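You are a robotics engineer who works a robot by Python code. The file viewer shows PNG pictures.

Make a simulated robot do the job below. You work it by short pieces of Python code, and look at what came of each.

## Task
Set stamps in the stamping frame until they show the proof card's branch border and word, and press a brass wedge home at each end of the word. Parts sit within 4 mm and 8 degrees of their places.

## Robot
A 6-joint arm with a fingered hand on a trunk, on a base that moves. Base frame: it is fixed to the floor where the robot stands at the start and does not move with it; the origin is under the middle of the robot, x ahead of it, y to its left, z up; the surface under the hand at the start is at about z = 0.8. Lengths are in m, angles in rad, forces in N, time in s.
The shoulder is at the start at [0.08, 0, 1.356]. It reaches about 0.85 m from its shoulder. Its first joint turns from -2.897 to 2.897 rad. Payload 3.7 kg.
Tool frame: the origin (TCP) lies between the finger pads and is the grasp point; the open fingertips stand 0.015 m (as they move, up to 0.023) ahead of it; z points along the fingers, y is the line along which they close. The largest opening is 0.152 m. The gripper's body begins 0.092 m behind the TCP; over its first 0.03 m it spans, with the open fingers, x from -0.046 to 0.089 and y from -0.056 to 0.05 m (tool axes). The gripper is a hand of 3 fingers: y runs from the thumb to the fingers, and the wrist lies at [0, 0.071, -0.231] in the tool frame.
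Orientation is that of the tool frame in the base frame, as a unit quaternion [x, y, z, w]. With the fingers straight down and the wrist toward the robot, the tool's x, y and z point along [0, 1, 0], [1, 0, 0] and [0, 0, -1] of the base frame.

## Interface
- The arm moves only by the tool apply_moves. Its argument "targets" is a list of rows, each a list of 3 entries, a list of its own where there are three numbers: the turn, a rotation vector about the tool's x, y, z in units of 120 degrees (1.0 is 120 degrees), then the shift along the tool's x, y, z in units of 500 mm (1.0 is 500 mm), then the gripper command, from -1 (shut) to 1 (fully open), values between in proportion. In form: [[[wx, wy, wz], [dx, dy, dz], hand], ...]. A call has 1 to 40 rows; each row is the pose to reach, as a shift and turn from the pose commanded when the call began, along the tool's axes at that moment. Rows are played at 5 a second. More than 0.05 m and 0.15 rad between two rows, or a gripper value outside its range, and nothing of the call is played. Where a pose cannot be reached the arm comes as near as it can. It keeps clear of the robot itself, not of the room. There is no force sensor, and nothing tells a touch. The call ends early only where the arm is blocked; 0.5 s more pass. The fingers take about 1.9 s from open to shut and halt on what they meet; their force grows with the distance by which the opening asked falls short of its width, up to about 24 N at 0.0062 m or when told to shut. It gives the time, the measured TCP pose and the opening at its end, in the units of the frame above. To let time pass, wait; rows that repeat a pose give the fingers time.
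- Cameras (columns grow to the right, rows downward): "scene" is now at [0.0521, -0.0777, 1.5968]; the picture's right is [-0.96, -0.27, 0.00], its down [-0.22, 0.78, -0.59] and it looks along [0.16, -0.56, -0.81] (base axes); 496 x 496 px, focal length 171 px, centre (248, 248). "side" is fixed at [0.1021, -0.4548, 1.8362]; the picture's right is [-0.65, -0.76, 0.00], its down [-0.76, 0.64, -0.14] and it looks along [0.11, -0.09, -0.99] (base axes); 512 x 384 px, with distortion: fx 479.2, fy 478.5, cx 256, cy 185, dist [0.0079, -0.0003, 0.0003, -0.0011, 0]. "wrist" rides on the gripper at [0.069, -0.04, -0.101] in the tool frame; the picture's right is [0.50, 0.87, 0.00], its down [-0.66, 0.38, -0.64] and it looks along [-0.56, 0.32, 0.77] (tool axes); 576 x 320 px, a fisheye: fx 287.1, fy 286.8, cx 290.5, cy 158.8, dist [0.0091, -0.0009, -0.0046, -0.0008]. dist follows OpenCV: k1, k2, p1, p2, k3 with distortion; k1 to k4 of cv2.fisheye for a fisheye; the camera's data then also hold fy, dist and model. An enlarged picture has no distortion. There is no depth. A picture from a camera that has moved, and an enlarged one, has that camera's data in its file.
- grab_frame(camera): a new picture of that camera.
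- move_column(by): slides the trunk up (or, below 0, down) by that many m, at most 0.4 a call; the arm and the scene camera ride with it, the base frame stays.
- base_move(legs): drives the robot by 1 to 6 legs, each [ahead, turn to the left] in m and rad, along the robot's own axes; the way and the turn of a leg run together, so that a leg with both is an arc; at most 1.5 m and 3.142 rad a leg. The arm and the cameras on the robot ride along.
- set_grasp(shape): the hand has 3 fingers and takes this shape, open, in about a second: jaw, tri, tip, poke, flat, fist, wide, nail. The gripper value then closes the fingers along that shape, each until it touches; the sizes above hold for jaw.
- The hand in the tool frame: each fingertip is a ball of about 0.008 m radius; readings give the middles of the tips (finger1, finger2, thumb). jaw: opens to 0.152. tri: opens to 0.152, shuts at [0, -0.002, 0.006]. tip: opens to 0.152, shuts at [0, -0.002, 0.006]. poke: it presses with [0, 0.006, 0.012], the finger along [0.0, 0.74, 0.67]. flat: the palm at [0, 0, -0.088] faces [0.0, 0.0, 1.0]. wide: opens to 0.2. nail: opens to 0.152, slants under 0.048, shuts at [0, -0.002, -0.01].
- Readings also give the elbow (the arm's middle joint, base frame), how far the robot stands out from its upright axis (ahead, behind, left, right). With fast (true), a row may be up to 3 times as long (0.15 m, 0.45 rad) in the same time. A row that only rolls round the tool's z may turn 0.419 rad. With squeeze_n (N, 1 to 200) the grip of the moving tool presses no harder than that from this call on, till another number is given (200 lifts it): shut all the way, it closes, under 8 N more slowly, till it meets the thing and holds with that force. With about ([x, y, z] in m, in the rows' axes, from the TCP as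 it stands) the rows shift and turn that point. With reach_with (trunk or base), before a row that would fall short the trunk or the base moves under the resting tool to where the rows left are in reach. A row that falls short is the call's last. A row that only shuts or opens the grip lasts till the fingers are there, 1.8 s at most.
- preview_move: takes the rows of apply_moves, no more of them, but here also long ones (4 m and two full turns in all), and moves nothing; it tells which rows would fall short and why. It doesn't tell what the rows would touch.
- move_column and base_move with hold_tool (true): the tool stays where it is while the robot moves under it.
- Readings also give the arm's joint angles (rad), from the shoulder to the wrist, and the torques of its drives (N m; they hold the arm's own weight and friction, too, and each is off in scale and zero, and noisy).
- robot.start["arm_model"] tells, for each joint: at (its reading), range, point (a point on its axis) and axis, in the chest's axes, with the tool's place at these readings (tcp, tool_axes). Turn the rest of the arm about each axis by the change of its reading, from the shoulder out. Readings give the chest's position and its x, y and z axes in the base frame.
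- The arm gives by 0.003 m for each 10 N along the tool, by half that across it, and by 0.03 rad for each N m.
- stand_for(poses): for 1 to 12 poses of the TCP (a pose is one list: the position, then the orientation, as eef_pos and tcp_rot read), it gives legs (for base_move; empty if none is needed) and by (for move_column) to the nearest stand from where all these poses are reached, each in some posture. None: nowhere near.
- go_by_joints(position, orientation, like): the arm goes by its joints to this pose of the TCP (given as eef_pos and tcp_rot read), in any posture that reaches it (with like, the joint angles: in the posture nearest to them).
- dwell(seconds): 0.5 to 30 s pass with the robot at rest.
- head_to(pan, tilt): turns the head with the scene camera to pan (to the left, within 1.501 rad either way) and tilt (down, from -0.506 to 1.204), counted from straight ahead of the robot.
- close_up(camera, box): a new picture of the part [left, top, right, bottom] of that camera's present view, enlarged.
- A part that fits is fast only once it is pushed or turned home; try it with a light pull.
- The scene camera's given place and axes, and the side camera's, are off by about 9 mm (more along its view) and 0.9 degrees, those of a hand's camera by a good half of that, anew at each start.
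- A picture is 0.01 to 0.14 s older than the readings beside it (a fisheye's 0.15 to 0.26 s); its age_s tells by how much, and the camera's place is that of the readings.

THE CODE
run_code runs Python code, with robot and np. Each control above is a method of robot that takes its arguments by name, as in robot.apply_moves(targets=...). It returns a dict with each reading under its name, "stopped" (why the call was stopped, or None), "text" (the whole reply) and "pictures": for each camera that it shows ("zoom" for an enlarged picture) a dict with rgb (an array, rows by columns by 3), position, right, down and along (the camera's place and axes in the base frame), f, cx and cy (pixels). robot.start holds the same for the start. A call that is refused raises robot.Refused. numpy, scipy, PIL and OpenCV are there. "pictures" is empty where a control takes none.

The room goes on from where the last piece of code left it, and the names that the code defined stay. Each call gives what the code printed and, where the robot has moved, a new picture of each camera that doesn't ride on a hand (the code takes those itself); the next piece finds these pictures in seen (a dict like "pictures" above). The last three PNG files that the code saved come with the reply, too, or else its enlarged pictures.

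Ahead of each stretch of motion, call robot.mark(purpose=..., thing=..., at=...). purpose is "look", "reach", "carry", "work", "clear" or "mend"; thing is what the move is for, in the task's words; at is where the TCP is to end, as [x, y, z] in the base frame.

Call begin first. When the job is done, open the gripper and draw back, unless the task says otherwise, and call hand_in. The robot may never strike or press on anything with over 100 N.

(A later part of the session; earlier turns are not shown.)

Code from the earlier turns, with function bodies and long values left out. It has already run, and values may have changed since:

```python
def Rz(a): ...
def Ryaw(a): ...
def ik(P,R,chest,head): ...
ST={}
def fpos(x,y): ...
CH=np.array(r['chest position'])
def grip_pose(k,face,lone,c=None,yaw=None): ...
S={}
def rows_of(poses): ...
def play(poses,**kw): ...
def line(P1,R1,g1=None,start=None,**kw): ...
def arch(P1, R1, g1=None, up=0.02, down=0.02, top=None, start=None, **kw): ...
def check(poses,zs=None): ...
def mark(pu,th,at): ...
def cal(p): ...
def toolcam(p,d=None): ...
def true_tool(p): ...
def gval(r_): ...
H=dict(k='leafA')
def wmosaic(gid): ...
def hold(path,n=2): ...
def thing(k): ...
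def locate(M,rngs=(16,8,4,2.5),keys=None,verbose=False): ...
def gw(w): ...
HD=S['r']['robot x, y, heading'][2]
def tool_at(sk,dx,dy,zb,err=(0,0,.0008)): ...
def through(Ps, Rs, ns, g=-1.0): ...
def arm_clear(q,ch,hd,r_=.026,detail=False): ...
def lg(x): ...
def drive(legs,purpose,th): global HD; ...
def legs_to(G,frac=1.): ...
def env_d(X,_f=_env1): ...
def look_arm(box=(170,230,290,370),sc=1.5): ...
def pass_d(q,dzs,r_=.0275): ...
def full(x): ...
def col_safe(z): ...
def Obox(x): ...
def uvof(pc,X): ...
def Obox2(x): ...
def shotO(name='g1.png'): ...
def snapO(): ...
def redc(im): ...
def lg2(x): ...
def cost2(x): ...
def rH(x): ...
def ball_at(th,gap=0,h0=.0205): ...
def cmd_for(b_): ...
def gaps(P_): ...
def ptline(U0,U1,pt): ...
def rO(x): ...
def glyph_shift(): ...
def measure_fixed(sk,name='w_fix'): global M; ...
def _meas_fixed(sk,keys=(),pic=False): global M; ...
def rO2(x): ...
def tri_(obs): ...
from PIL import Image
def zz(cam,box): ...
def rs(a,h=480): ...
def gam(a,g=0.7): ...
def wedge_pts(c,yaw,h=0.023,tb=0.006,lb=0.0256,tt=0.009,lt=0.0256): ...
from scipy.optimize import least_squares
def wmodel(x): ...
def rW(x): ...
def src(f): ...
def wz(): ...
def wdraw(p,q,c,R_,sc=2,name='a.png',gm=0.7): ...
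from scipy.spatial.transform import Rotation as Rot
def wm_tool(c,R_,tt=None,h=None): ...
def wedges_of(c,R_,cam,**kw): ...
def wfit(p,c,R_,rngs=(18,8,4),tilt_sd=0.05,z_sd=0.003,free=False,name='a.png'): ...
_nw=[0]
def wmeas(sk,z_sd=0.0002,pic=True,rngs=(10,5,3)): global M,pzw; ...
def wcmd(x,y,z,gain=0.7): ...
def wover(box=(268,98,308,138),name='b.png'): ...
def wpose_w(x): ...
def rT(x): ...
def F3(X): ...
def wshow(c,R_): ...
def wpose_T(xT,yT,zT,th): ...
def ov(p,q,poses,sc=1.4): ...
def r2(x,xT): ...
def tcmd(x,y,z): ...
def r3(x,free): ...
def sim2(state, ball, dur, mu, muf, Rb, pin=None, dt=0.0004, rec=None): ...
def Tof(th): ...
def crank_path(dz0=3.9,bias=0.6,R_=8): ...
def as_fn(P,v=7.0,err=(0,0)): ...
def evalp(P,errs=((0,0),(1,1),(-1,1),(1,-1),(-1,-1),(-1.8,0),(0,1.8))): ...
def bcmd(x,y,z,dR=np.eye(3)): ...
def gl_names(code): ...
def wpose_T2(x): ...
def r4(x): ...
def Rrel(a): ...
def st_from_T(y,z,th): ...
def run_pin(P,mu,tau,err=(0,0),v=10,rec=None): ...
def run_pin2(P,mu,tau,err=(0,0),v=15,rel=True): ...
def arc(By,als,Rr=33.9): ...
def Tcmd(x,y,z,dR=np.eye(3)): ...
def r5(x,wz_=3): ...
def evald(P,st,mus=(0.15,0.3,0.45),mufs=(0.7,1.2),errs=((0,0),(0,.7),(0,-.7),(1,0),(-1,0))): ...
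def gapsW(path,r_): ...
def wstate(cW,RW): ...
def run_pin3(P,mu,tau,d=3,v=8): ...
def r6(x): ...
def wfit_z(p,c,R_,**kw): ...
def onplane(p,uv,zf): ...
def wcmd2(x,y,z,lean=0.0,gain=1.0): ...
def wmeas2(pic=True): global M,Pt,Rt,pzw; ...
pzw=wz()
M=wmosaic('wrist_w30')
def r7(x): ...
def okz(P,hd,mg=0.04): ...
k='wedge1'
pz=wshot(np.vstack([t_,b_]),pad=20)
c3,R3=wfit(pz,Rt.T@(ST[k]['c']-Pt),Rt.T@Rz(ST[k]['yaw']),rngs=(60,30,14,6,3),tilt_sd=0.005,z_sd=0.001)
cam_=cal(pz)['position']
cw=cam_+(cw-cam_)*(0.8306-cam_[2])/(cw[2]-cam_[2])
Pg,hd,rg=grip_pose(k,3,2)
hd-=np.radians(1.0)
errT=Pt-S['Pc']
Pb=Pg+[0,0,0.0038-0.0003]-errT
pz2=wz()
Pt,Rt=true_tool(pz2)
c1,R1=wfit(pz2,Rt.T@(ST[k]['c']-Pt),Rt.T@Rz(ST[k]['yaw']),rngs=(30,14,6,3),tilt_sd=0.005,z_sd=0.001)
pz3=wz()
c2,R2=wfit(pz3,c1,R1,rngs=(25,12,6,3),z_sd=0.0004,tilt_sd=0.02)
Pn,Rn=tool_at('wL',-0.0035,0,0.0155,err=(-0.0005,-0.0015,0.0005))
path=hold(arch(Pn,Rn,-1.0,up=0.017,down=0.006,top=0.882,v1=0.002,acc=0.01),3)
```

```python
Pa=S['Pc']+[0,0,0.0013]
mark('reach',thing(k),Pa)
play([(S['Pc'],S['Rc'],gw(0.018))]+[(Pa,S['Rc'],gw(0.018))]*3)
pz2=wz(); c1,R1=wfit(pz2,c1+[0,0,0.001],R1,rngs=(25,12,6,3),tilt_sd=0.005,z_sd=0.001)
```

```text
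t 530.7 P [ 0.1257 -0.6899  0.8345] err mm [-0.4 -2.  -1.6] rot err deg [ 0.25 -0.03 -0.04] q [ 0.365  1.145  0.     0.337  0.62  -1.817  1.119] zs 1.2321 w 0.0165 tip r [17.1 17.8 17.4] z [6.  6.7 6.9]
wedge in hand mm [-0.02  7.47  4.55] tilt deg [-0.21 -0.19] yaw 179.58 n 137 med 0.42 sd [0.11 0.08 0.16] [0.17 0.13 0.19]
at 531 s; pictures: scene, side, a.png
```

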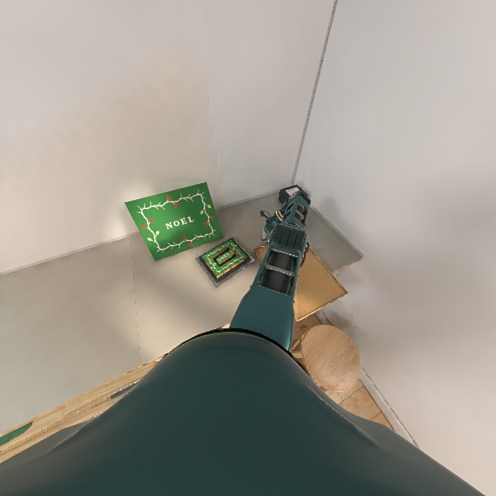

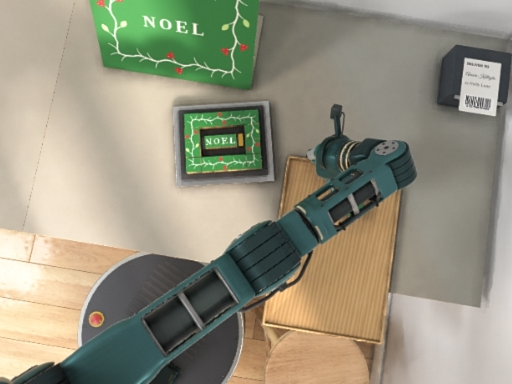

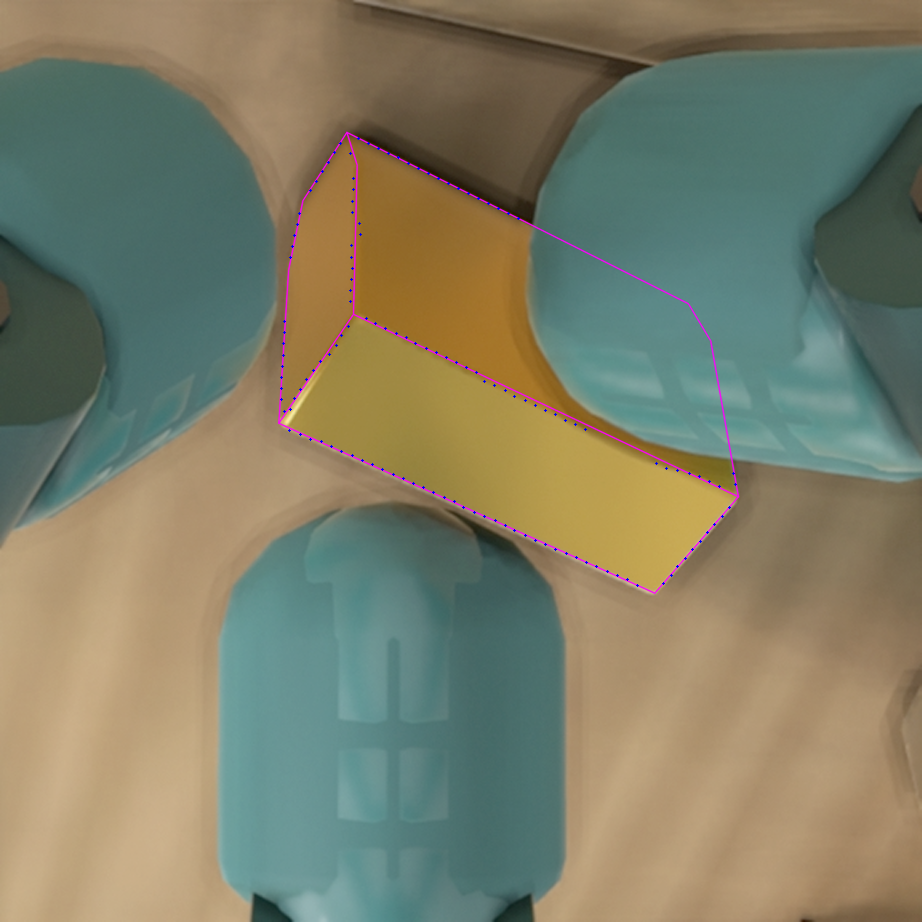

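```python
play([(S['Pc'],S['Rc'],-1.0)]*3,squeeze_n=3)
pz3=wz(); c2,R2=wfit(pz3,c1,R1,rngs=(25,12,6,3),z_sd=0.0003,tilt_sd=0.02)
H.update(k=k,face=3,lone=2,c=c2.copy(),R=R2.copy(),flip=1)
Pn,Rn=tool_at('wL',-0.0035,0,0.0155,err=(-0.0005,-0.0015,0.0)); print(Pn)
P0=S['Pc'].copy(); R0_=S['Rc'].copy()
def Rat(a): return Rot.from_rotvec(Rot.from_matrix(Rn@R0_.T).as_rotvec()*a).as_matrix()@R0_
def Pat(a,z): return np.r_[P0[:2]+(Pn-P0)[:2]*a,z]
Ps=[Pat(0,0.846),Pat(0.07,0.855),Pat(0.3,0.866),Pat(0.6,0.874),Pat(0.9,0.874),Pat(1,0.869),Pn]
path=hold(through(Ps,[Rat(a) for a in (0,0.1,0.4,0.75,0.97,1,1)],[2,2,3,3,3,2,2]),3)
print(check(path))
for p in path:
    sl=[x for x in ik(p[0],p[1],CH,HD) if x[0][5]<0 and x[0][6]>0]
    print(np.round(F3(p[0])),np.round(sl[0][0],2) if sl else None, np.round(1000*arm_clear(sl[0][0],CH,HD)) if sl else '')
```

```text
t 531.9 P [ 0.1257 -0.6898  0.8344] err mm [-0.4 -1.9 -1.7] rot err deg [ 0.1  -0.06 -0.04] q [ 0.365  1.145  0.     0.337  0.62  -1.817  1.119] zs 1.2321 w 0.0093 tip r [14.1 12.6 10.5] z [6.6 5.7 5.5]
wedge in hand mm [0.55 8.2  3.99] tilt deg [ 0.47 -0.74] yaw 178.29 n 50 med 0.07 sd [0.29 0.31 0.41] [0.66 0.28 0.48] 
[ 0.3514 -0.5244  0.8645]
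rows 20 margin 0.025 q4 0.48 elbow z 0.938 step 0.18
True
[221. -76.  18.] [ 0.36  1.09  0.    0.48  0.63 -1.89  1.17] 12.0
[221. -76.  23.] [ 0.36  1.09  0.    0.51  0.64 -1.91  1.19] 17.0
[215. -74.  28.] [ 0.36  1.03  0.    0.66  0.67 -1.95  1.28] 21.0
[203. -70.  32.] [ 0.34  0.95  0.    0.84  0.71 -1.98  1.42] 26.0
[186. -65.  36.] [ 0.32  0.88  0.    1.01  0.74 -1.98  1.58] 30.0
[165. -58.  40.] [ 0.29  0.8   0.    1.19  0.76 -1.96  1.76] 33.0
[142. -51.  43.] [ 0.26  0.73  0.    1.34  0.76 -1.93  1.94] 37.0
[117. -43.  46.] [ 0.21  0.67  0.    1.49  0.72 -1.88  2.11] 40.0
[ 89. -34.  50.] [ 0.15  0.61  0.    1.62  0.66 -1.84  2.28] 47.0
[ 62. -26.  51.] [ 0.08  0.56  0.    1.72  0.58 -1.8   2.43] 52.0
[ 33. -17.  51.] [ 0.01  0.52  0.    1.8   0.49 -1.77  2.57] 52.0
[ 5. -8. 51.] [-0.07  0.49  0.    1.86  0.4  -1.74  2.69] 52.0
[-18.  -1.  51.] [-0.14  0.47  0.    1.89  0.33 -1.72  2.78] 52.0
[-35.   5.  49.] [-0.19  0.45  0.    1.91  0.29 -1.71  2.83] 50.0
[-44.   8.  46.] [-0.21  0.44  0.    1.91  0.26 -1.7   2.85] 47.0
[-44.   8.  44.] [-0.21  0.44  0.    1.91  0.26 -1.69  2.85] 44.0
[-44.   8.  41.] [-0.21  0.44  0.    1.91  0.26 -1.68  2.85] 42.0
[-44.   8.  41.] [-0.21  0.44  0.    1.91  0.26 -1.68  2.85] 42.0
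[-44.   8.  41.] [-0.21  0.44  0.    1.91  0.26 -1.68  2.85] 42.0
[-44.   8.  41.] [-0.21  0.44  0.    1.91  0.26 -1.68  2.85] 42.0
at 532 s; pictures: scene, side, a.png
```

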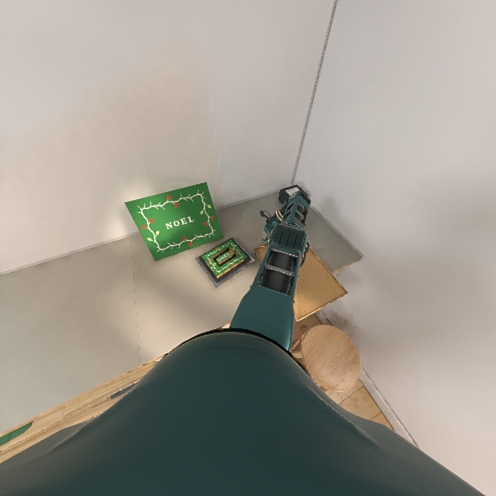

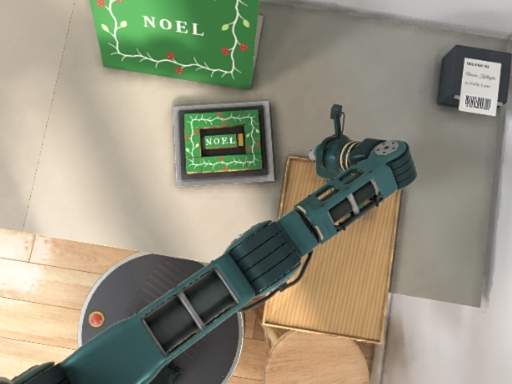

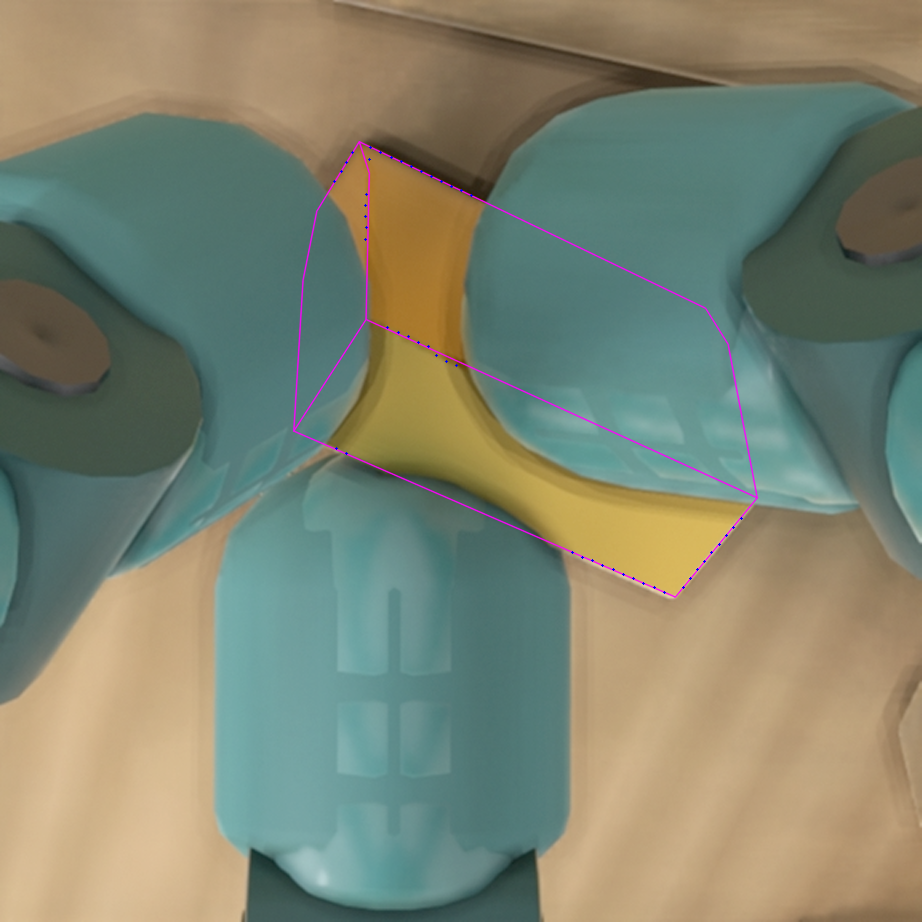

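```python
for kk,xx in (('N',-29.3),('O',-12.7),('E',4.2),('L',21.0)):
    ST[kk]['c']=np.r_[fpos(xx/1000,0.0002)[:2],ST[kk]['c'][2]]
mark('carry',thing(k),Pn)
play(path)
wmeas2()
zc_=zz('wrist',[220,50,380,210]); Image.fromarray(rs(gam(zc_['rgb'],0.6),900)).save('b.png')
```

```text
t 536.0 P [ 0.3494 -0.5262  0.8642] err mm [-2.  -1.8 -0.3] rot err deg [ 0.05 -0.1   0.03] q [-0.209  0.435  0.     1.904  0.269 -1.681  2.841] zs 1.2321 w 0.0092 tip r [14.1 12.6 10.5] z [6.6 5.7 5.5]
wedge in hand mm [0.08 7.92 3.96] tilt deg [ 2.01 -0.44] yaw -179.49 n 42 med 0.51 sd [0.15 0.19 0.2 ] [0.55 0.29 0.49] 
locate 39 of 39 rms 0.9 sd mm [0.08 0.07 0.09]
T [-42.3  12.4  35.2] lean -0.8 roll 2.0 yaw -2.1
foot [[-40.2, 12.1, 13.5], [-45.9, 12.3, 13.7], [-46.9, -13.4, 14.1], [-41.2, -13.6, 13.9]]
tcp [-42.6   7.6  39.4] tips [[-30.6, 0.1, 32.8], [-53.8, 1.7, 33.7], [-42.6, 18.1, 33.8]] [-0.46, 10.77, 0.11, 4.71, 0.08, 0.47, -0.03]
at 536 s; pictures: scene, side, a.png, b.png
```

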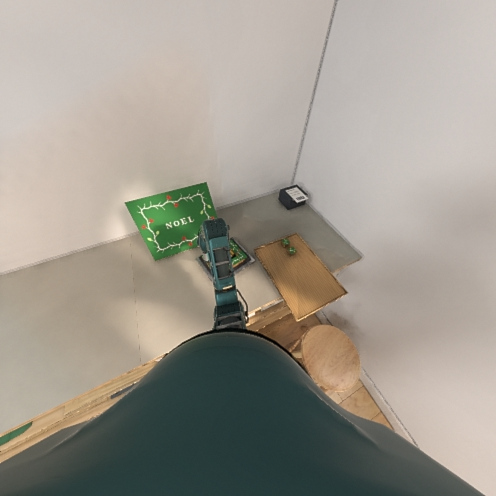

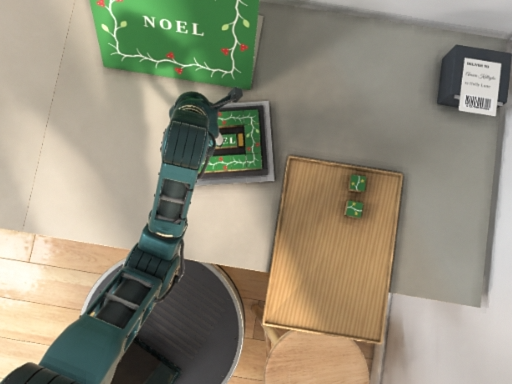

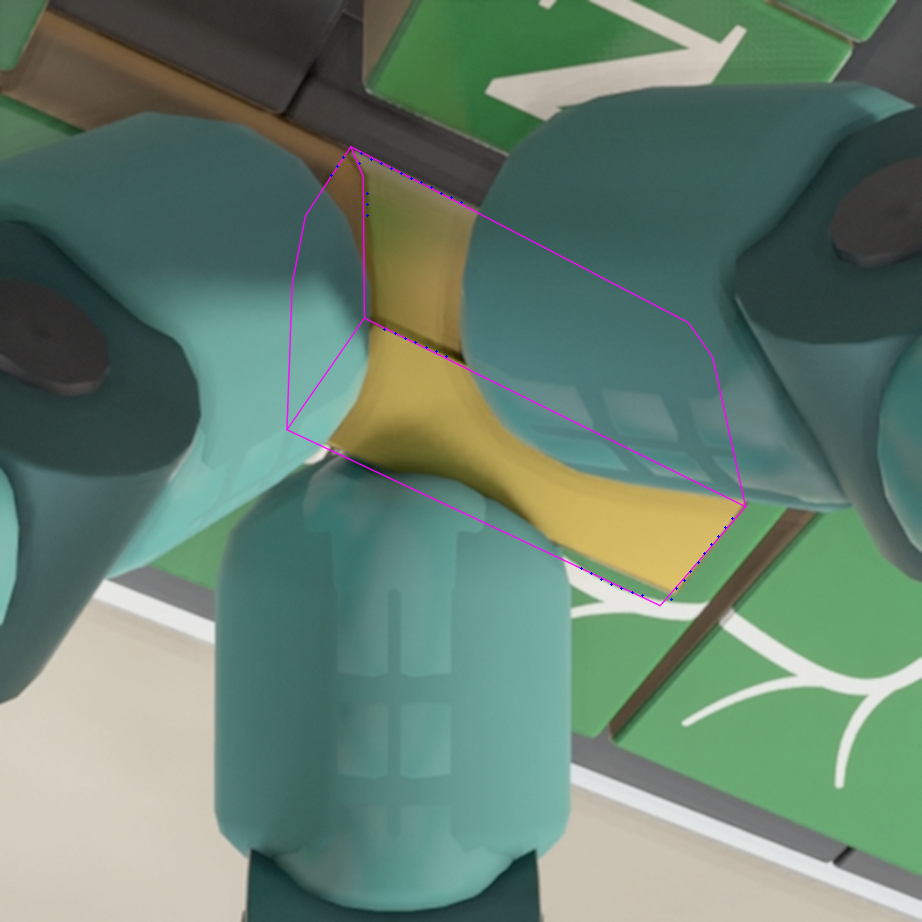

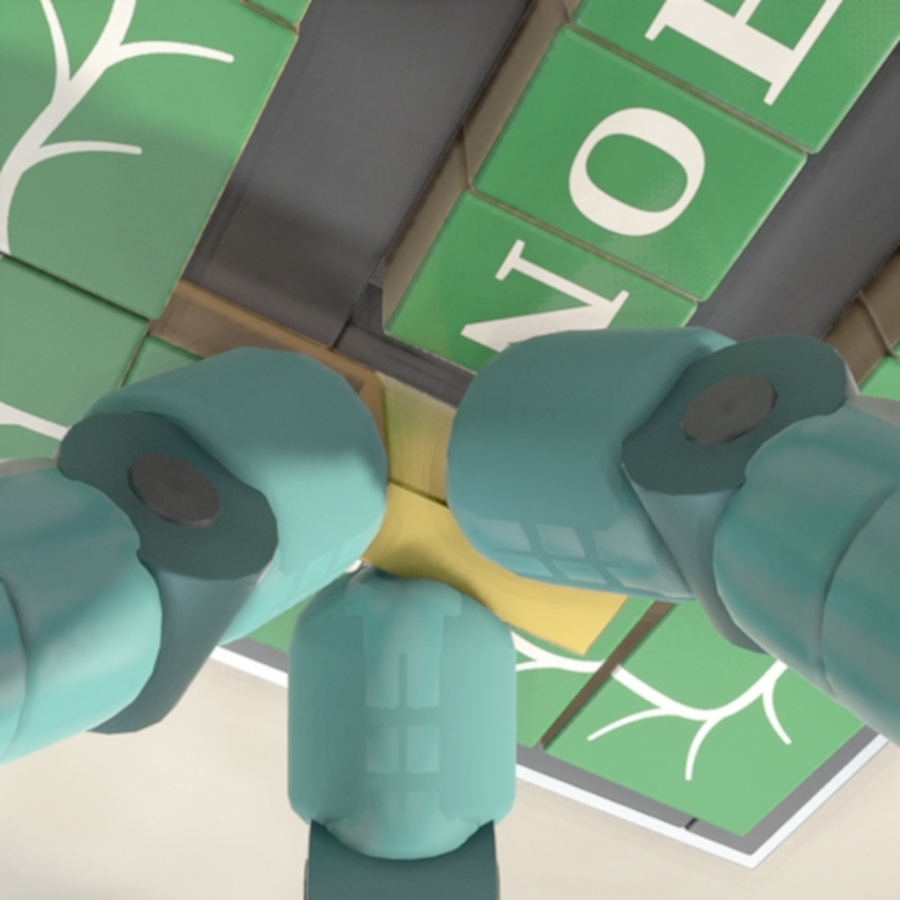

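```python
def wman(pts,lines,cz=None,sc=1.6,zs=4):
    q=toolcam(pzw); c0,R0=H['c'].copy(),H['R'].copy(); cz=cz or c0[2]
    def pose(x): return c0+x[:3]/1000,Rot.from_rotvec(np.radians(x[3:])).as_matrix()@R0
    def f(x):
        c,R_=pose(x); U=uvof(q,np.vstack(wm_tool(c,R_)))*sc
        return np.r_[np.concatenate([U[i]-p for i,p in pts.items()]),[ptline(U[a],U[b],np.array(p,float)) for a,b,p in lines],(c[2]-cz)*1000*zs,x[3:]*0.2]
    s=least_squares(f,np.zeros(6)); c,R_=pose(s.x); H.update(c=c,R=R_); print('c',np.round(c*1000,2),'res',np.round(s.fun,1))
    wstate(Pt+Rt@c,Rt@R_); print('foot',np.round([F3(Pt+Rt@v) for v in wm_tool(c,R_)[2]],1).tolist())
wman({2:(669,595),8:(351,146)},[(1,2,(552,539)),(1,2,(328,444)),(2,3,(744,507)),(0,3,(374,323)),(0,3,(462,364)),(8,11,(478,212)),(0,4,(367,225))],cz=0.0041)
print('N',[np.round(onplane(pzw,np.array(u)/1.6,11.3),1) for u in ((365,91),(506,154),(853,41))])
pv=zz('wrist',[220,50,380,210]); print('border',[np.round(onplane(pv,np.array(u)*576/900,11.3),1) for u in ((148,333),(203,357))])
```

```text
c [-0.01  8.66  4.89] res [ 1.5  0.2 -1.   0.7 -4.2 -1.8  0.3  1.5  2.   2.8  0.5  3.1  0.3 -0.  -0.2]
T [-42.7  11.7  34.6] lean 0.6 roll 2.1 yaw -1.0
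foot [[-40.6, 11.9, 13.0], [-46.3, 12.0, 13.2], [-46.7, -13.6, 12.9], [-41.0, -13.7, 12.7]]
N [array([-37.5,  12.5,  11.3]), array([-37.2,   2.5,  11.3]), array([-20.2, -12.1,  11.3])]
border [array([-48.4,  32.6,  11.3]), array([-48.3,  26.8,  11.3])]
at 536 s; pictures: 2526_zoom.png
```

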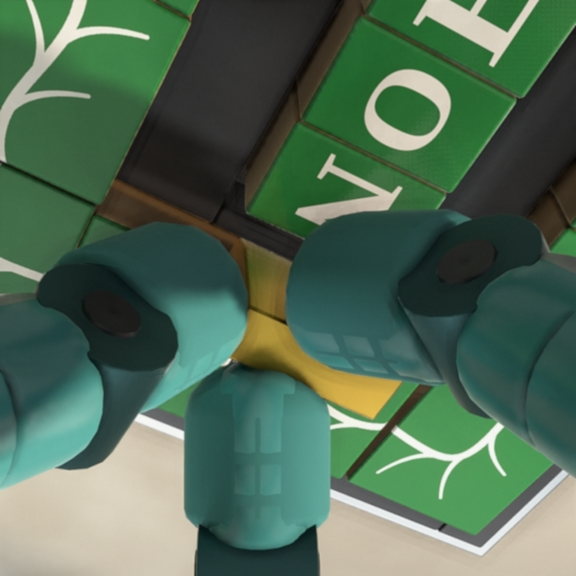

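```python
W_=[wcmd2(-42.9,-0.4,10.5,-2.0,0.5),wcmd2(-38.3,-0.2,2.4,-2.0,0.9)]
path=through([w[0] for w in W_],[w[1] for w in W_],[2,8])
mark('carry',thing(k),path[-1][0])
play(hold(path,3))
for kk,xx in (('N',-25.8),('O',-9.2),('E',7.5),('L',24.1)):
    ST[kk]['c']=np.r_[fpos(xx/1000,0.0002)[:2],ST[kk]['c'][2]]
def wmeas3(pic=True,rngs=(7,4,2.5)):
    global M,pzw,Pt,Rt
    _nw[0]+=1
    pzw=wz(); c,R_=wfit(pzw,H['c'],H['R'],rngs=rngs,z_sd=0.0002,tilt_sd=0.02,name='a.png' if pic else None); H.update(c=c,R=R_)
    M=wmosaic('wrist_x%d'%_nw[0]); Pt,Rt=locate(M)
    wstate(Pt+Rt@c,Rt@R_); print('foot',np.round([F3(Pt+Rt@v) for v in wm_tool(c,R_)[2]],1).tolist())
    print('tcp',np.round(F3(Pt),1),'tips',np.round([F3(Pt+Rt@v) for v in S['tips']],1).tolist(),S['r']['joint torques'])
wmeas3(); wover()
```

```text
t 538.7 P [ 0.3483 -0.5302  0.8519] err mm [-1.9 -1.2 -2.1] rot err deg [-0.08 -0.27  0.13] q [-0.227  0.44   0.     1.852  0.232 -1.662  2.806] zs 1.2321 w 0.0092 tip r [14.1 12.6 10.5] z [6.6 5.7 5.5]
wedge in hand mm [0.1  8.63 4.93] tilt deg [3.3  1.11] yaw 178.28 n 34 med 0.08 sd [0.14 0.17 0.2 ] [0.52 0.29 0.43] 
locate 38 of 45 rms 0.75 sd mm [0.06 0.06 0.09]
T [-38.3  13.5  23.3] lean -1.0 roll 1.5 yaw 0.9
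foot [[-36.0, 13.1, 1.6], [-41.7, 13.0, 1.8], [-41.3, -12.6, 2.3], [-35.6, -12.5, 2.1]]
tcp [-38.2   9.5  28.1] tips [[-25.9, 2.0, 22.2], [-49.1, 3.3, 22.3], [-38.1, 19.8, 22.2]] [-0.31, 10.81, 0.55, 5.25, 0.02, 0.47, -0.11]
[[-36.0, 13.13], [-41.69, 13.04], [-41.26, -12.59], [-35.57, -12.5]]
at 539 s; pictures: scene, side, a.png, b.png
```

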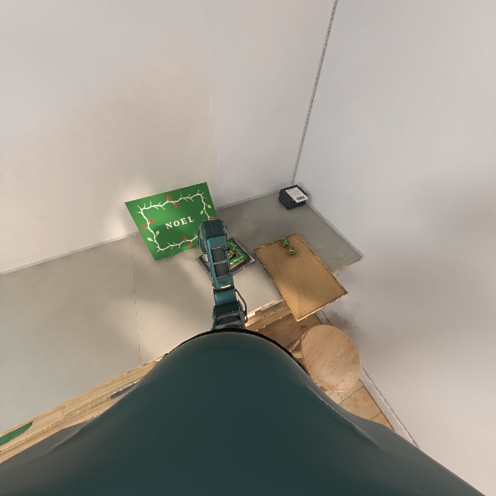

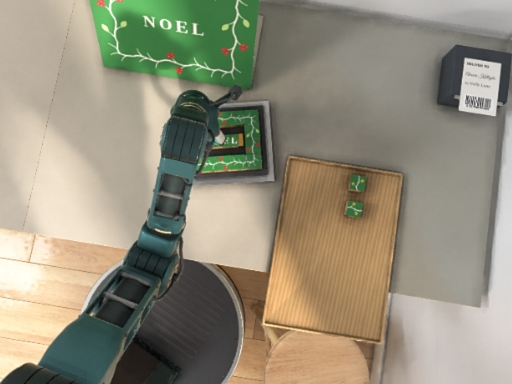

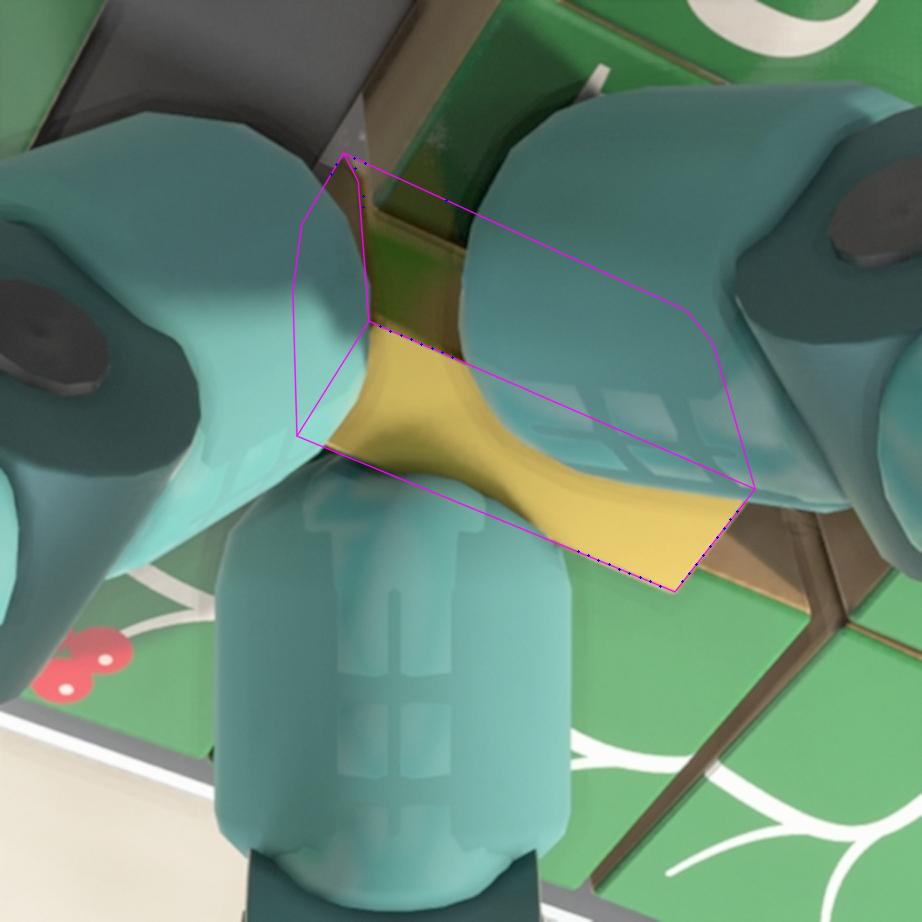

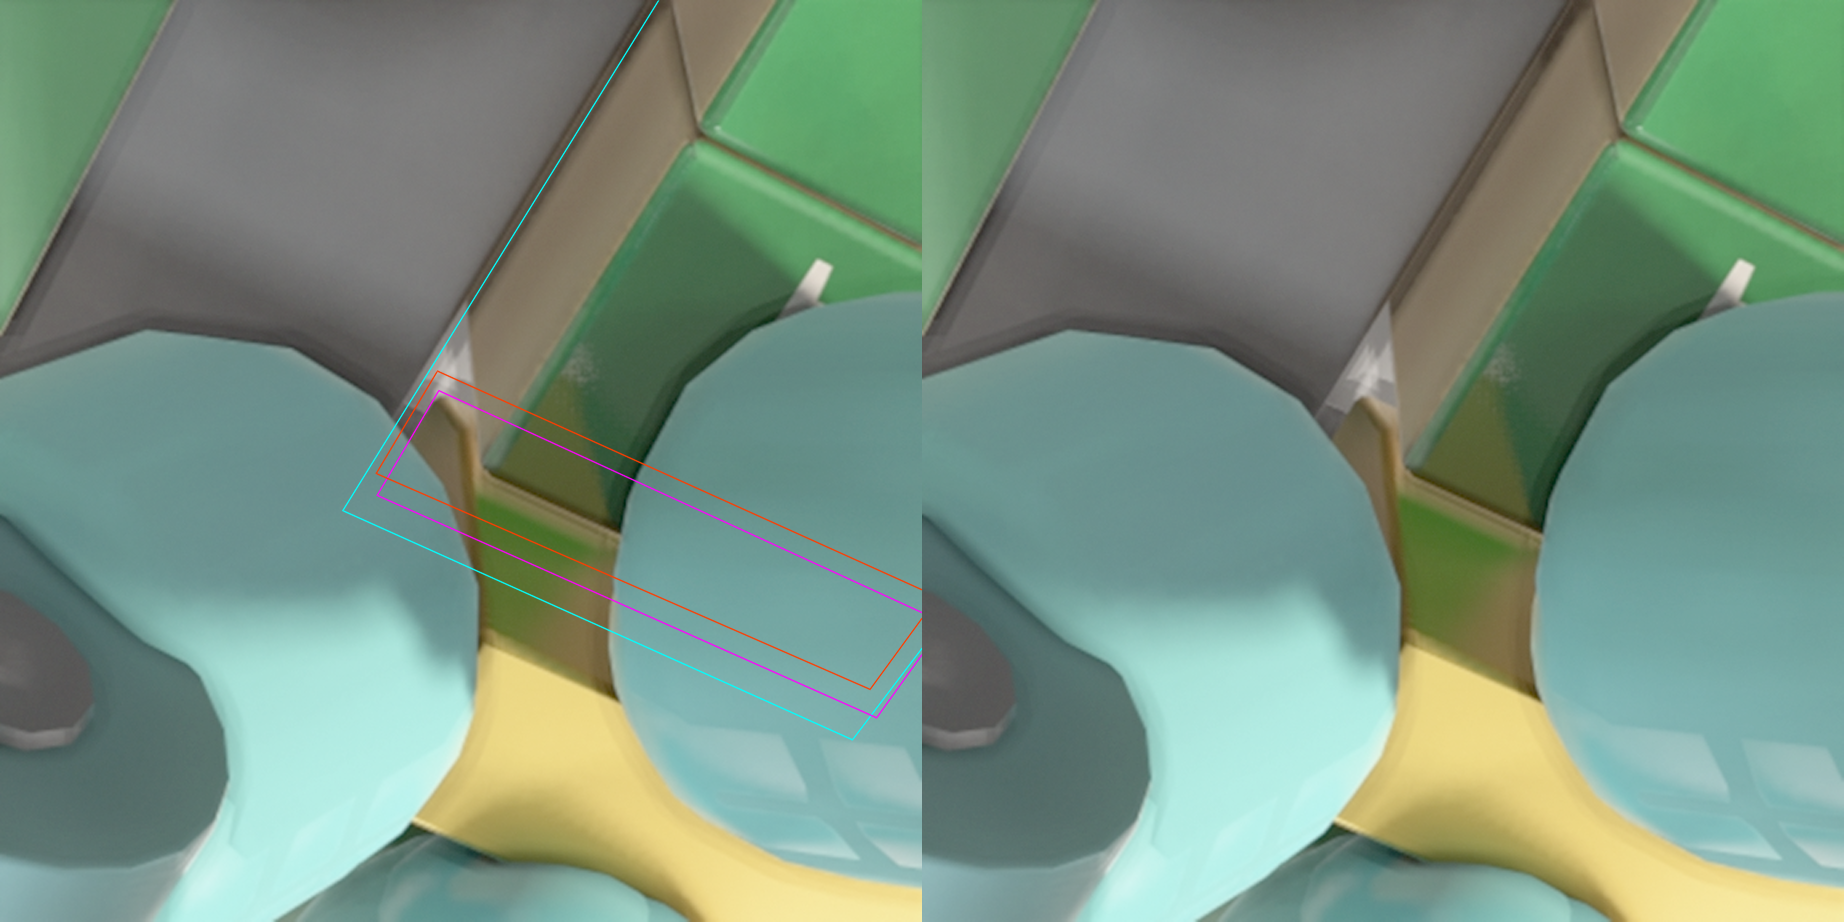

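```python
t0_=F3(Pt); Pa=tcmd(t0_[0],t0_[1]-0.1,24.9)
mark('carry',thing(k),Pa)
play(hold(through([Pa],[S['Rc']],[4]),2))
wmeas3(); wover()
```

```text
t 540.0 P [ 0.3496 -0.5326  0.8502] err mm [-0.5 -3.7 -0.6] rot err deg [-0.08 -0.27  0.13] q [-0.227  0.438  0.     1.848  0.232 -1.655  2.805] zs 1.2321 w 0.0092 tip r [14.1 12.6 10.5] z [6.6 5.7 5.5]
wedge in hand mm [0.01 8.84 4.99] tilt deg [3.1 1.6] yaw 178.58 n 34 med 0.06 sd [0.15 0.19 0.21] [0.57 0.34 0.47] 
locate 35 of 41 rms 0.64 sd mm [0.07 0.05 0.08]
T [-38.2  13.6  21.6] lean -0.5 roll 1.3 yaw 0.6
foot [[-35.9, 13.4, -0.1], [-41.6, 13.4, 0.0], [-41.3, -12.3, 0.3], [-35.6, -12.2, 0.1]]
tcp [-38.1   9.8  26.3] tips [[-25.8, 2.3, 20.4], [-49.0, 3.6, 20.5], [-38.0, 20.1, 20.4]] [-0.33, 10.69, 0.26, 4.47, 0.12, 0.41, 0.01]
[[-35.86, 13.42], [-41.56, 13.36], [-41.27, -12.28], [-35.57, -12.21]]
at 540 s; pictures: scene, side, a.png, b.png
```

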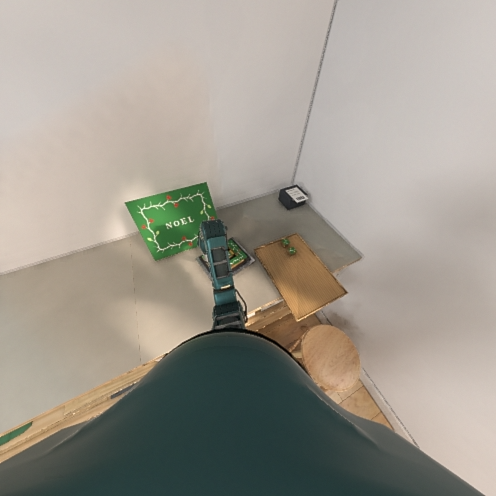

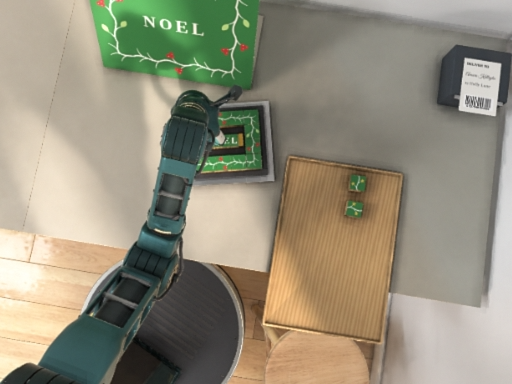

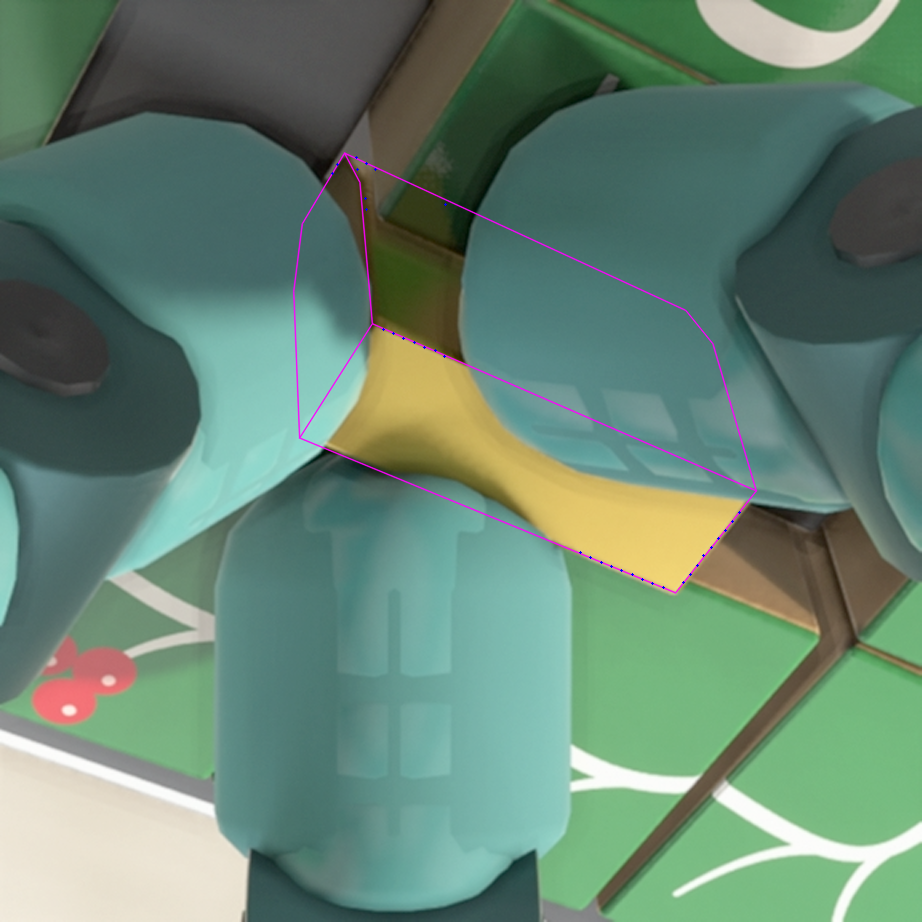

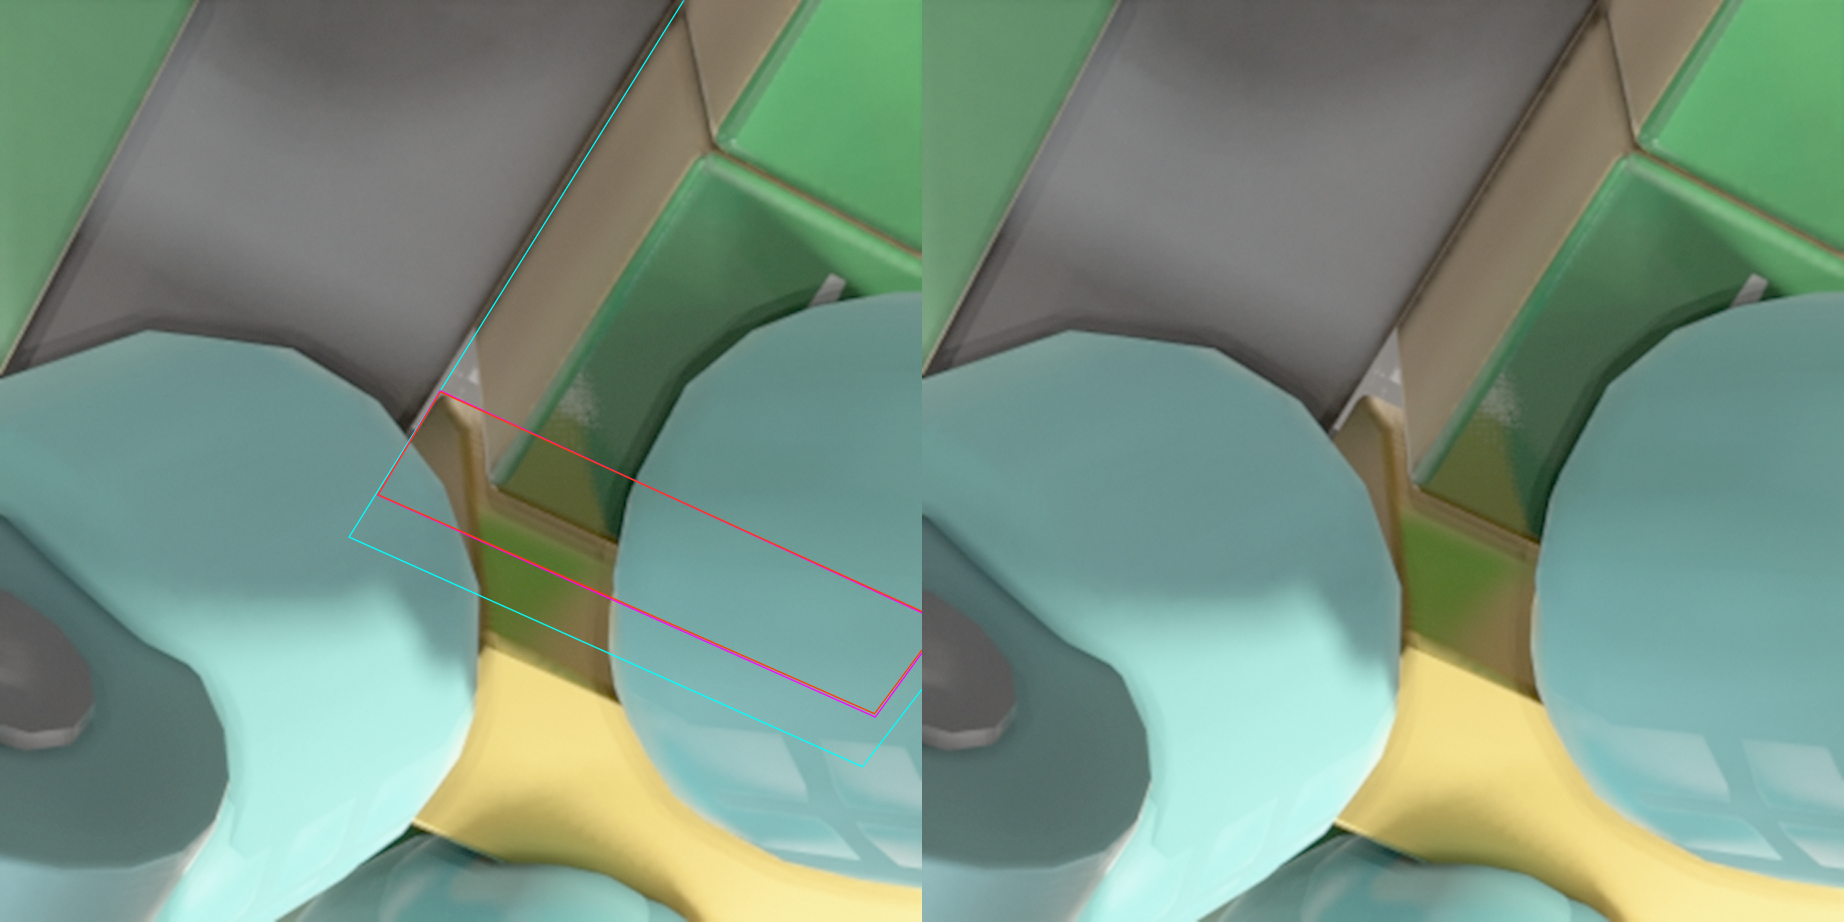

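```python
t0_=F3(Pt); Pa=tcmd(t0_[0],t0_[1]-0.2,24.7)
mark('carry',thing(k),Pa)
play(hold(through([Pa],[S['Rc']],[2]),2))
wmeas3(pic=False); wover()
```

```text
t 540.9 P [ 0.3489 -0.5294  0.8509] err mm [-1.  -0.6  1.7] rot err deg [-0.19 -0.32  0.14] q [-0.227  0.433  0.     1.848  0.23  -1.651  2.805] zs 1.2322 w 0.0093 tip r [14.1 12.6 11. ] z [6.6 5.7 5.2]
wedge in hand mm [-0.22  9.01  4.99] tilt deg [0.2  3.79] yaw 177.98 n 35 med 0.03 sd [0.13 0.22 0.19] [0.91 0.41 0.7 ] 
locate 35 of 41 rms 0.65 sd mm [0.08 0.06 0.08]
T [-39.3  12.5  20.7] lean 1.6 roll -1.7 yaw 1.3
foot [[-35.8, 13.2, -0.8], [-41.5, 13.0, -1.0], [-40.9, -12.6, -1.7], [-35.2, -12.5, -1.5]]
tcp [-38.8   8.8  25. ] tips [[-26.5, 1.3, 19.1], [-49.7, 2.7, 19.2], [-38.5, 19.6, 19.4]] [-0.28, 9.43, 0.56, 3.75, 0.07, 0.39, -0.08]
[[-35.83, 13.16], [-41.52, 13.02], [-40.91, -12.6], [-35.21, -12.47]]
at 541 s; pictures: scene, side, b.png
```

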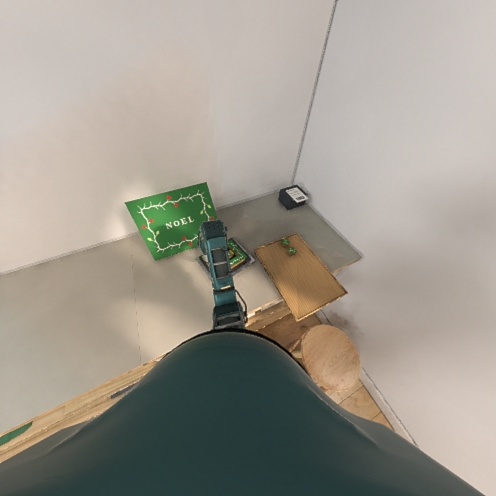

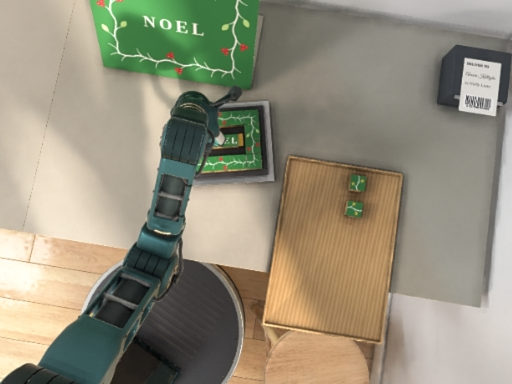

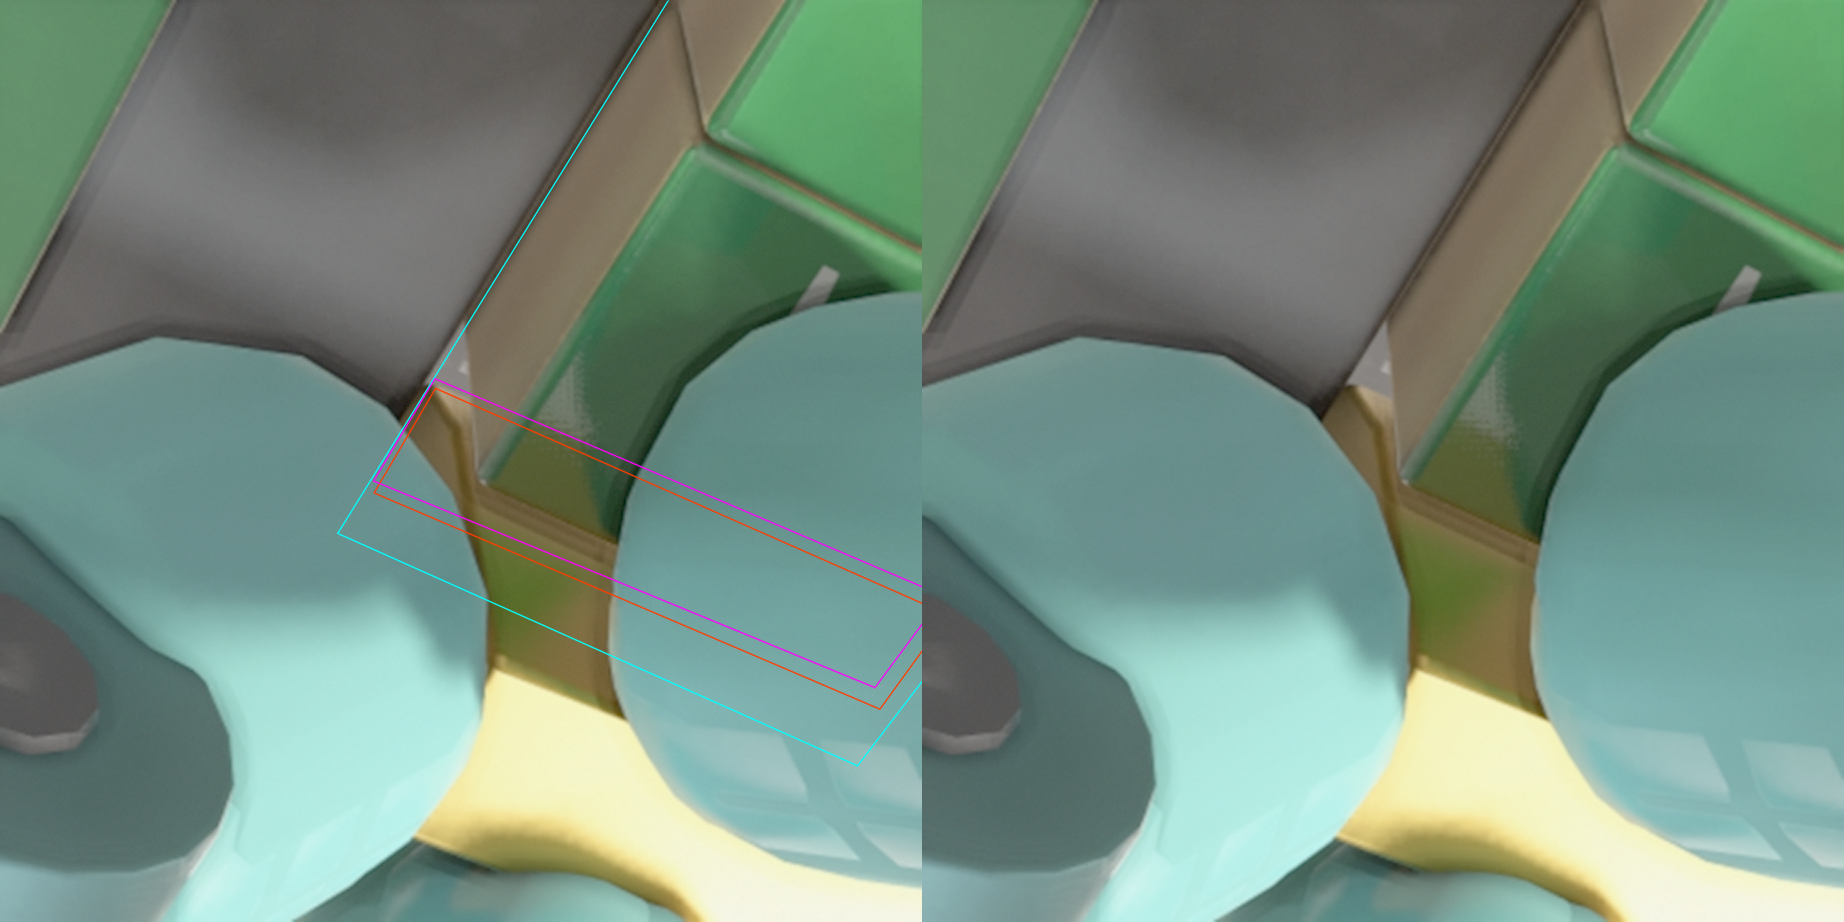

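```python
t0_=F3(Pt); Ps=[tcmd(t0_[0]+0.3,t0_[1],t0_[2]+2.2),tcmd(t0_[0]+0.3,t0_[1]-0.6,t0_[2]+2.2)]
mark('mend',thing(k),Ps[-1])
play(hold(through(Ps,[S['Rc']]*2,[2,1]),3))
wmeas3(pic=False); wover()
```

```text
t 542.2 P [ 0.3479 -0.5303  0.8508] err mm [-1.4 -1.6 -0.6] rot err deg [-0.08 -0.27  0.13] q [-0.225  0.436  0.     1.85   0.232 -1.656  2.803] zs 1.2321 w 0.0093 tip r [14.1 12.6 10.6] z [6.6 5.7 6.1]
wedge in hand mm [0.82 7.87 3.7 ] tilt deg [-0.27  1.2 ] yaw 177.81 n 36 med 0.09 sd [0.28 0.33 0.42] [0.85 0.32 0.63] 
locate 35 of 40 rms 0.68 sd mm [0.08 0.05 0.08]
T [-37.1  13.7  22.4] lean -1.0 roll -2.0 yaw 1.5
foot [[-33.5, 13.4, 0.9], [-39.2, 13.2, 0.7], [-38.5, -12.4, 1.2], [-32.8, -12.2, 1.4]]
tcp [-37.6   8.9  26. ] tips [[-25.3, 1.4, 20.1], [-48.5, 2.7, 20.2], [-38.0, 19.2, 19.5]] [-0.25, 10.44, 0.36, 4.99, 0.12, 0.49, -0.02]
[[-33.5, 13.38], [-39.19, 13.23], [-38.53, -12.4], [-32.83, -12.24]]
at 542 s; pictures: scene, side, b.png
```

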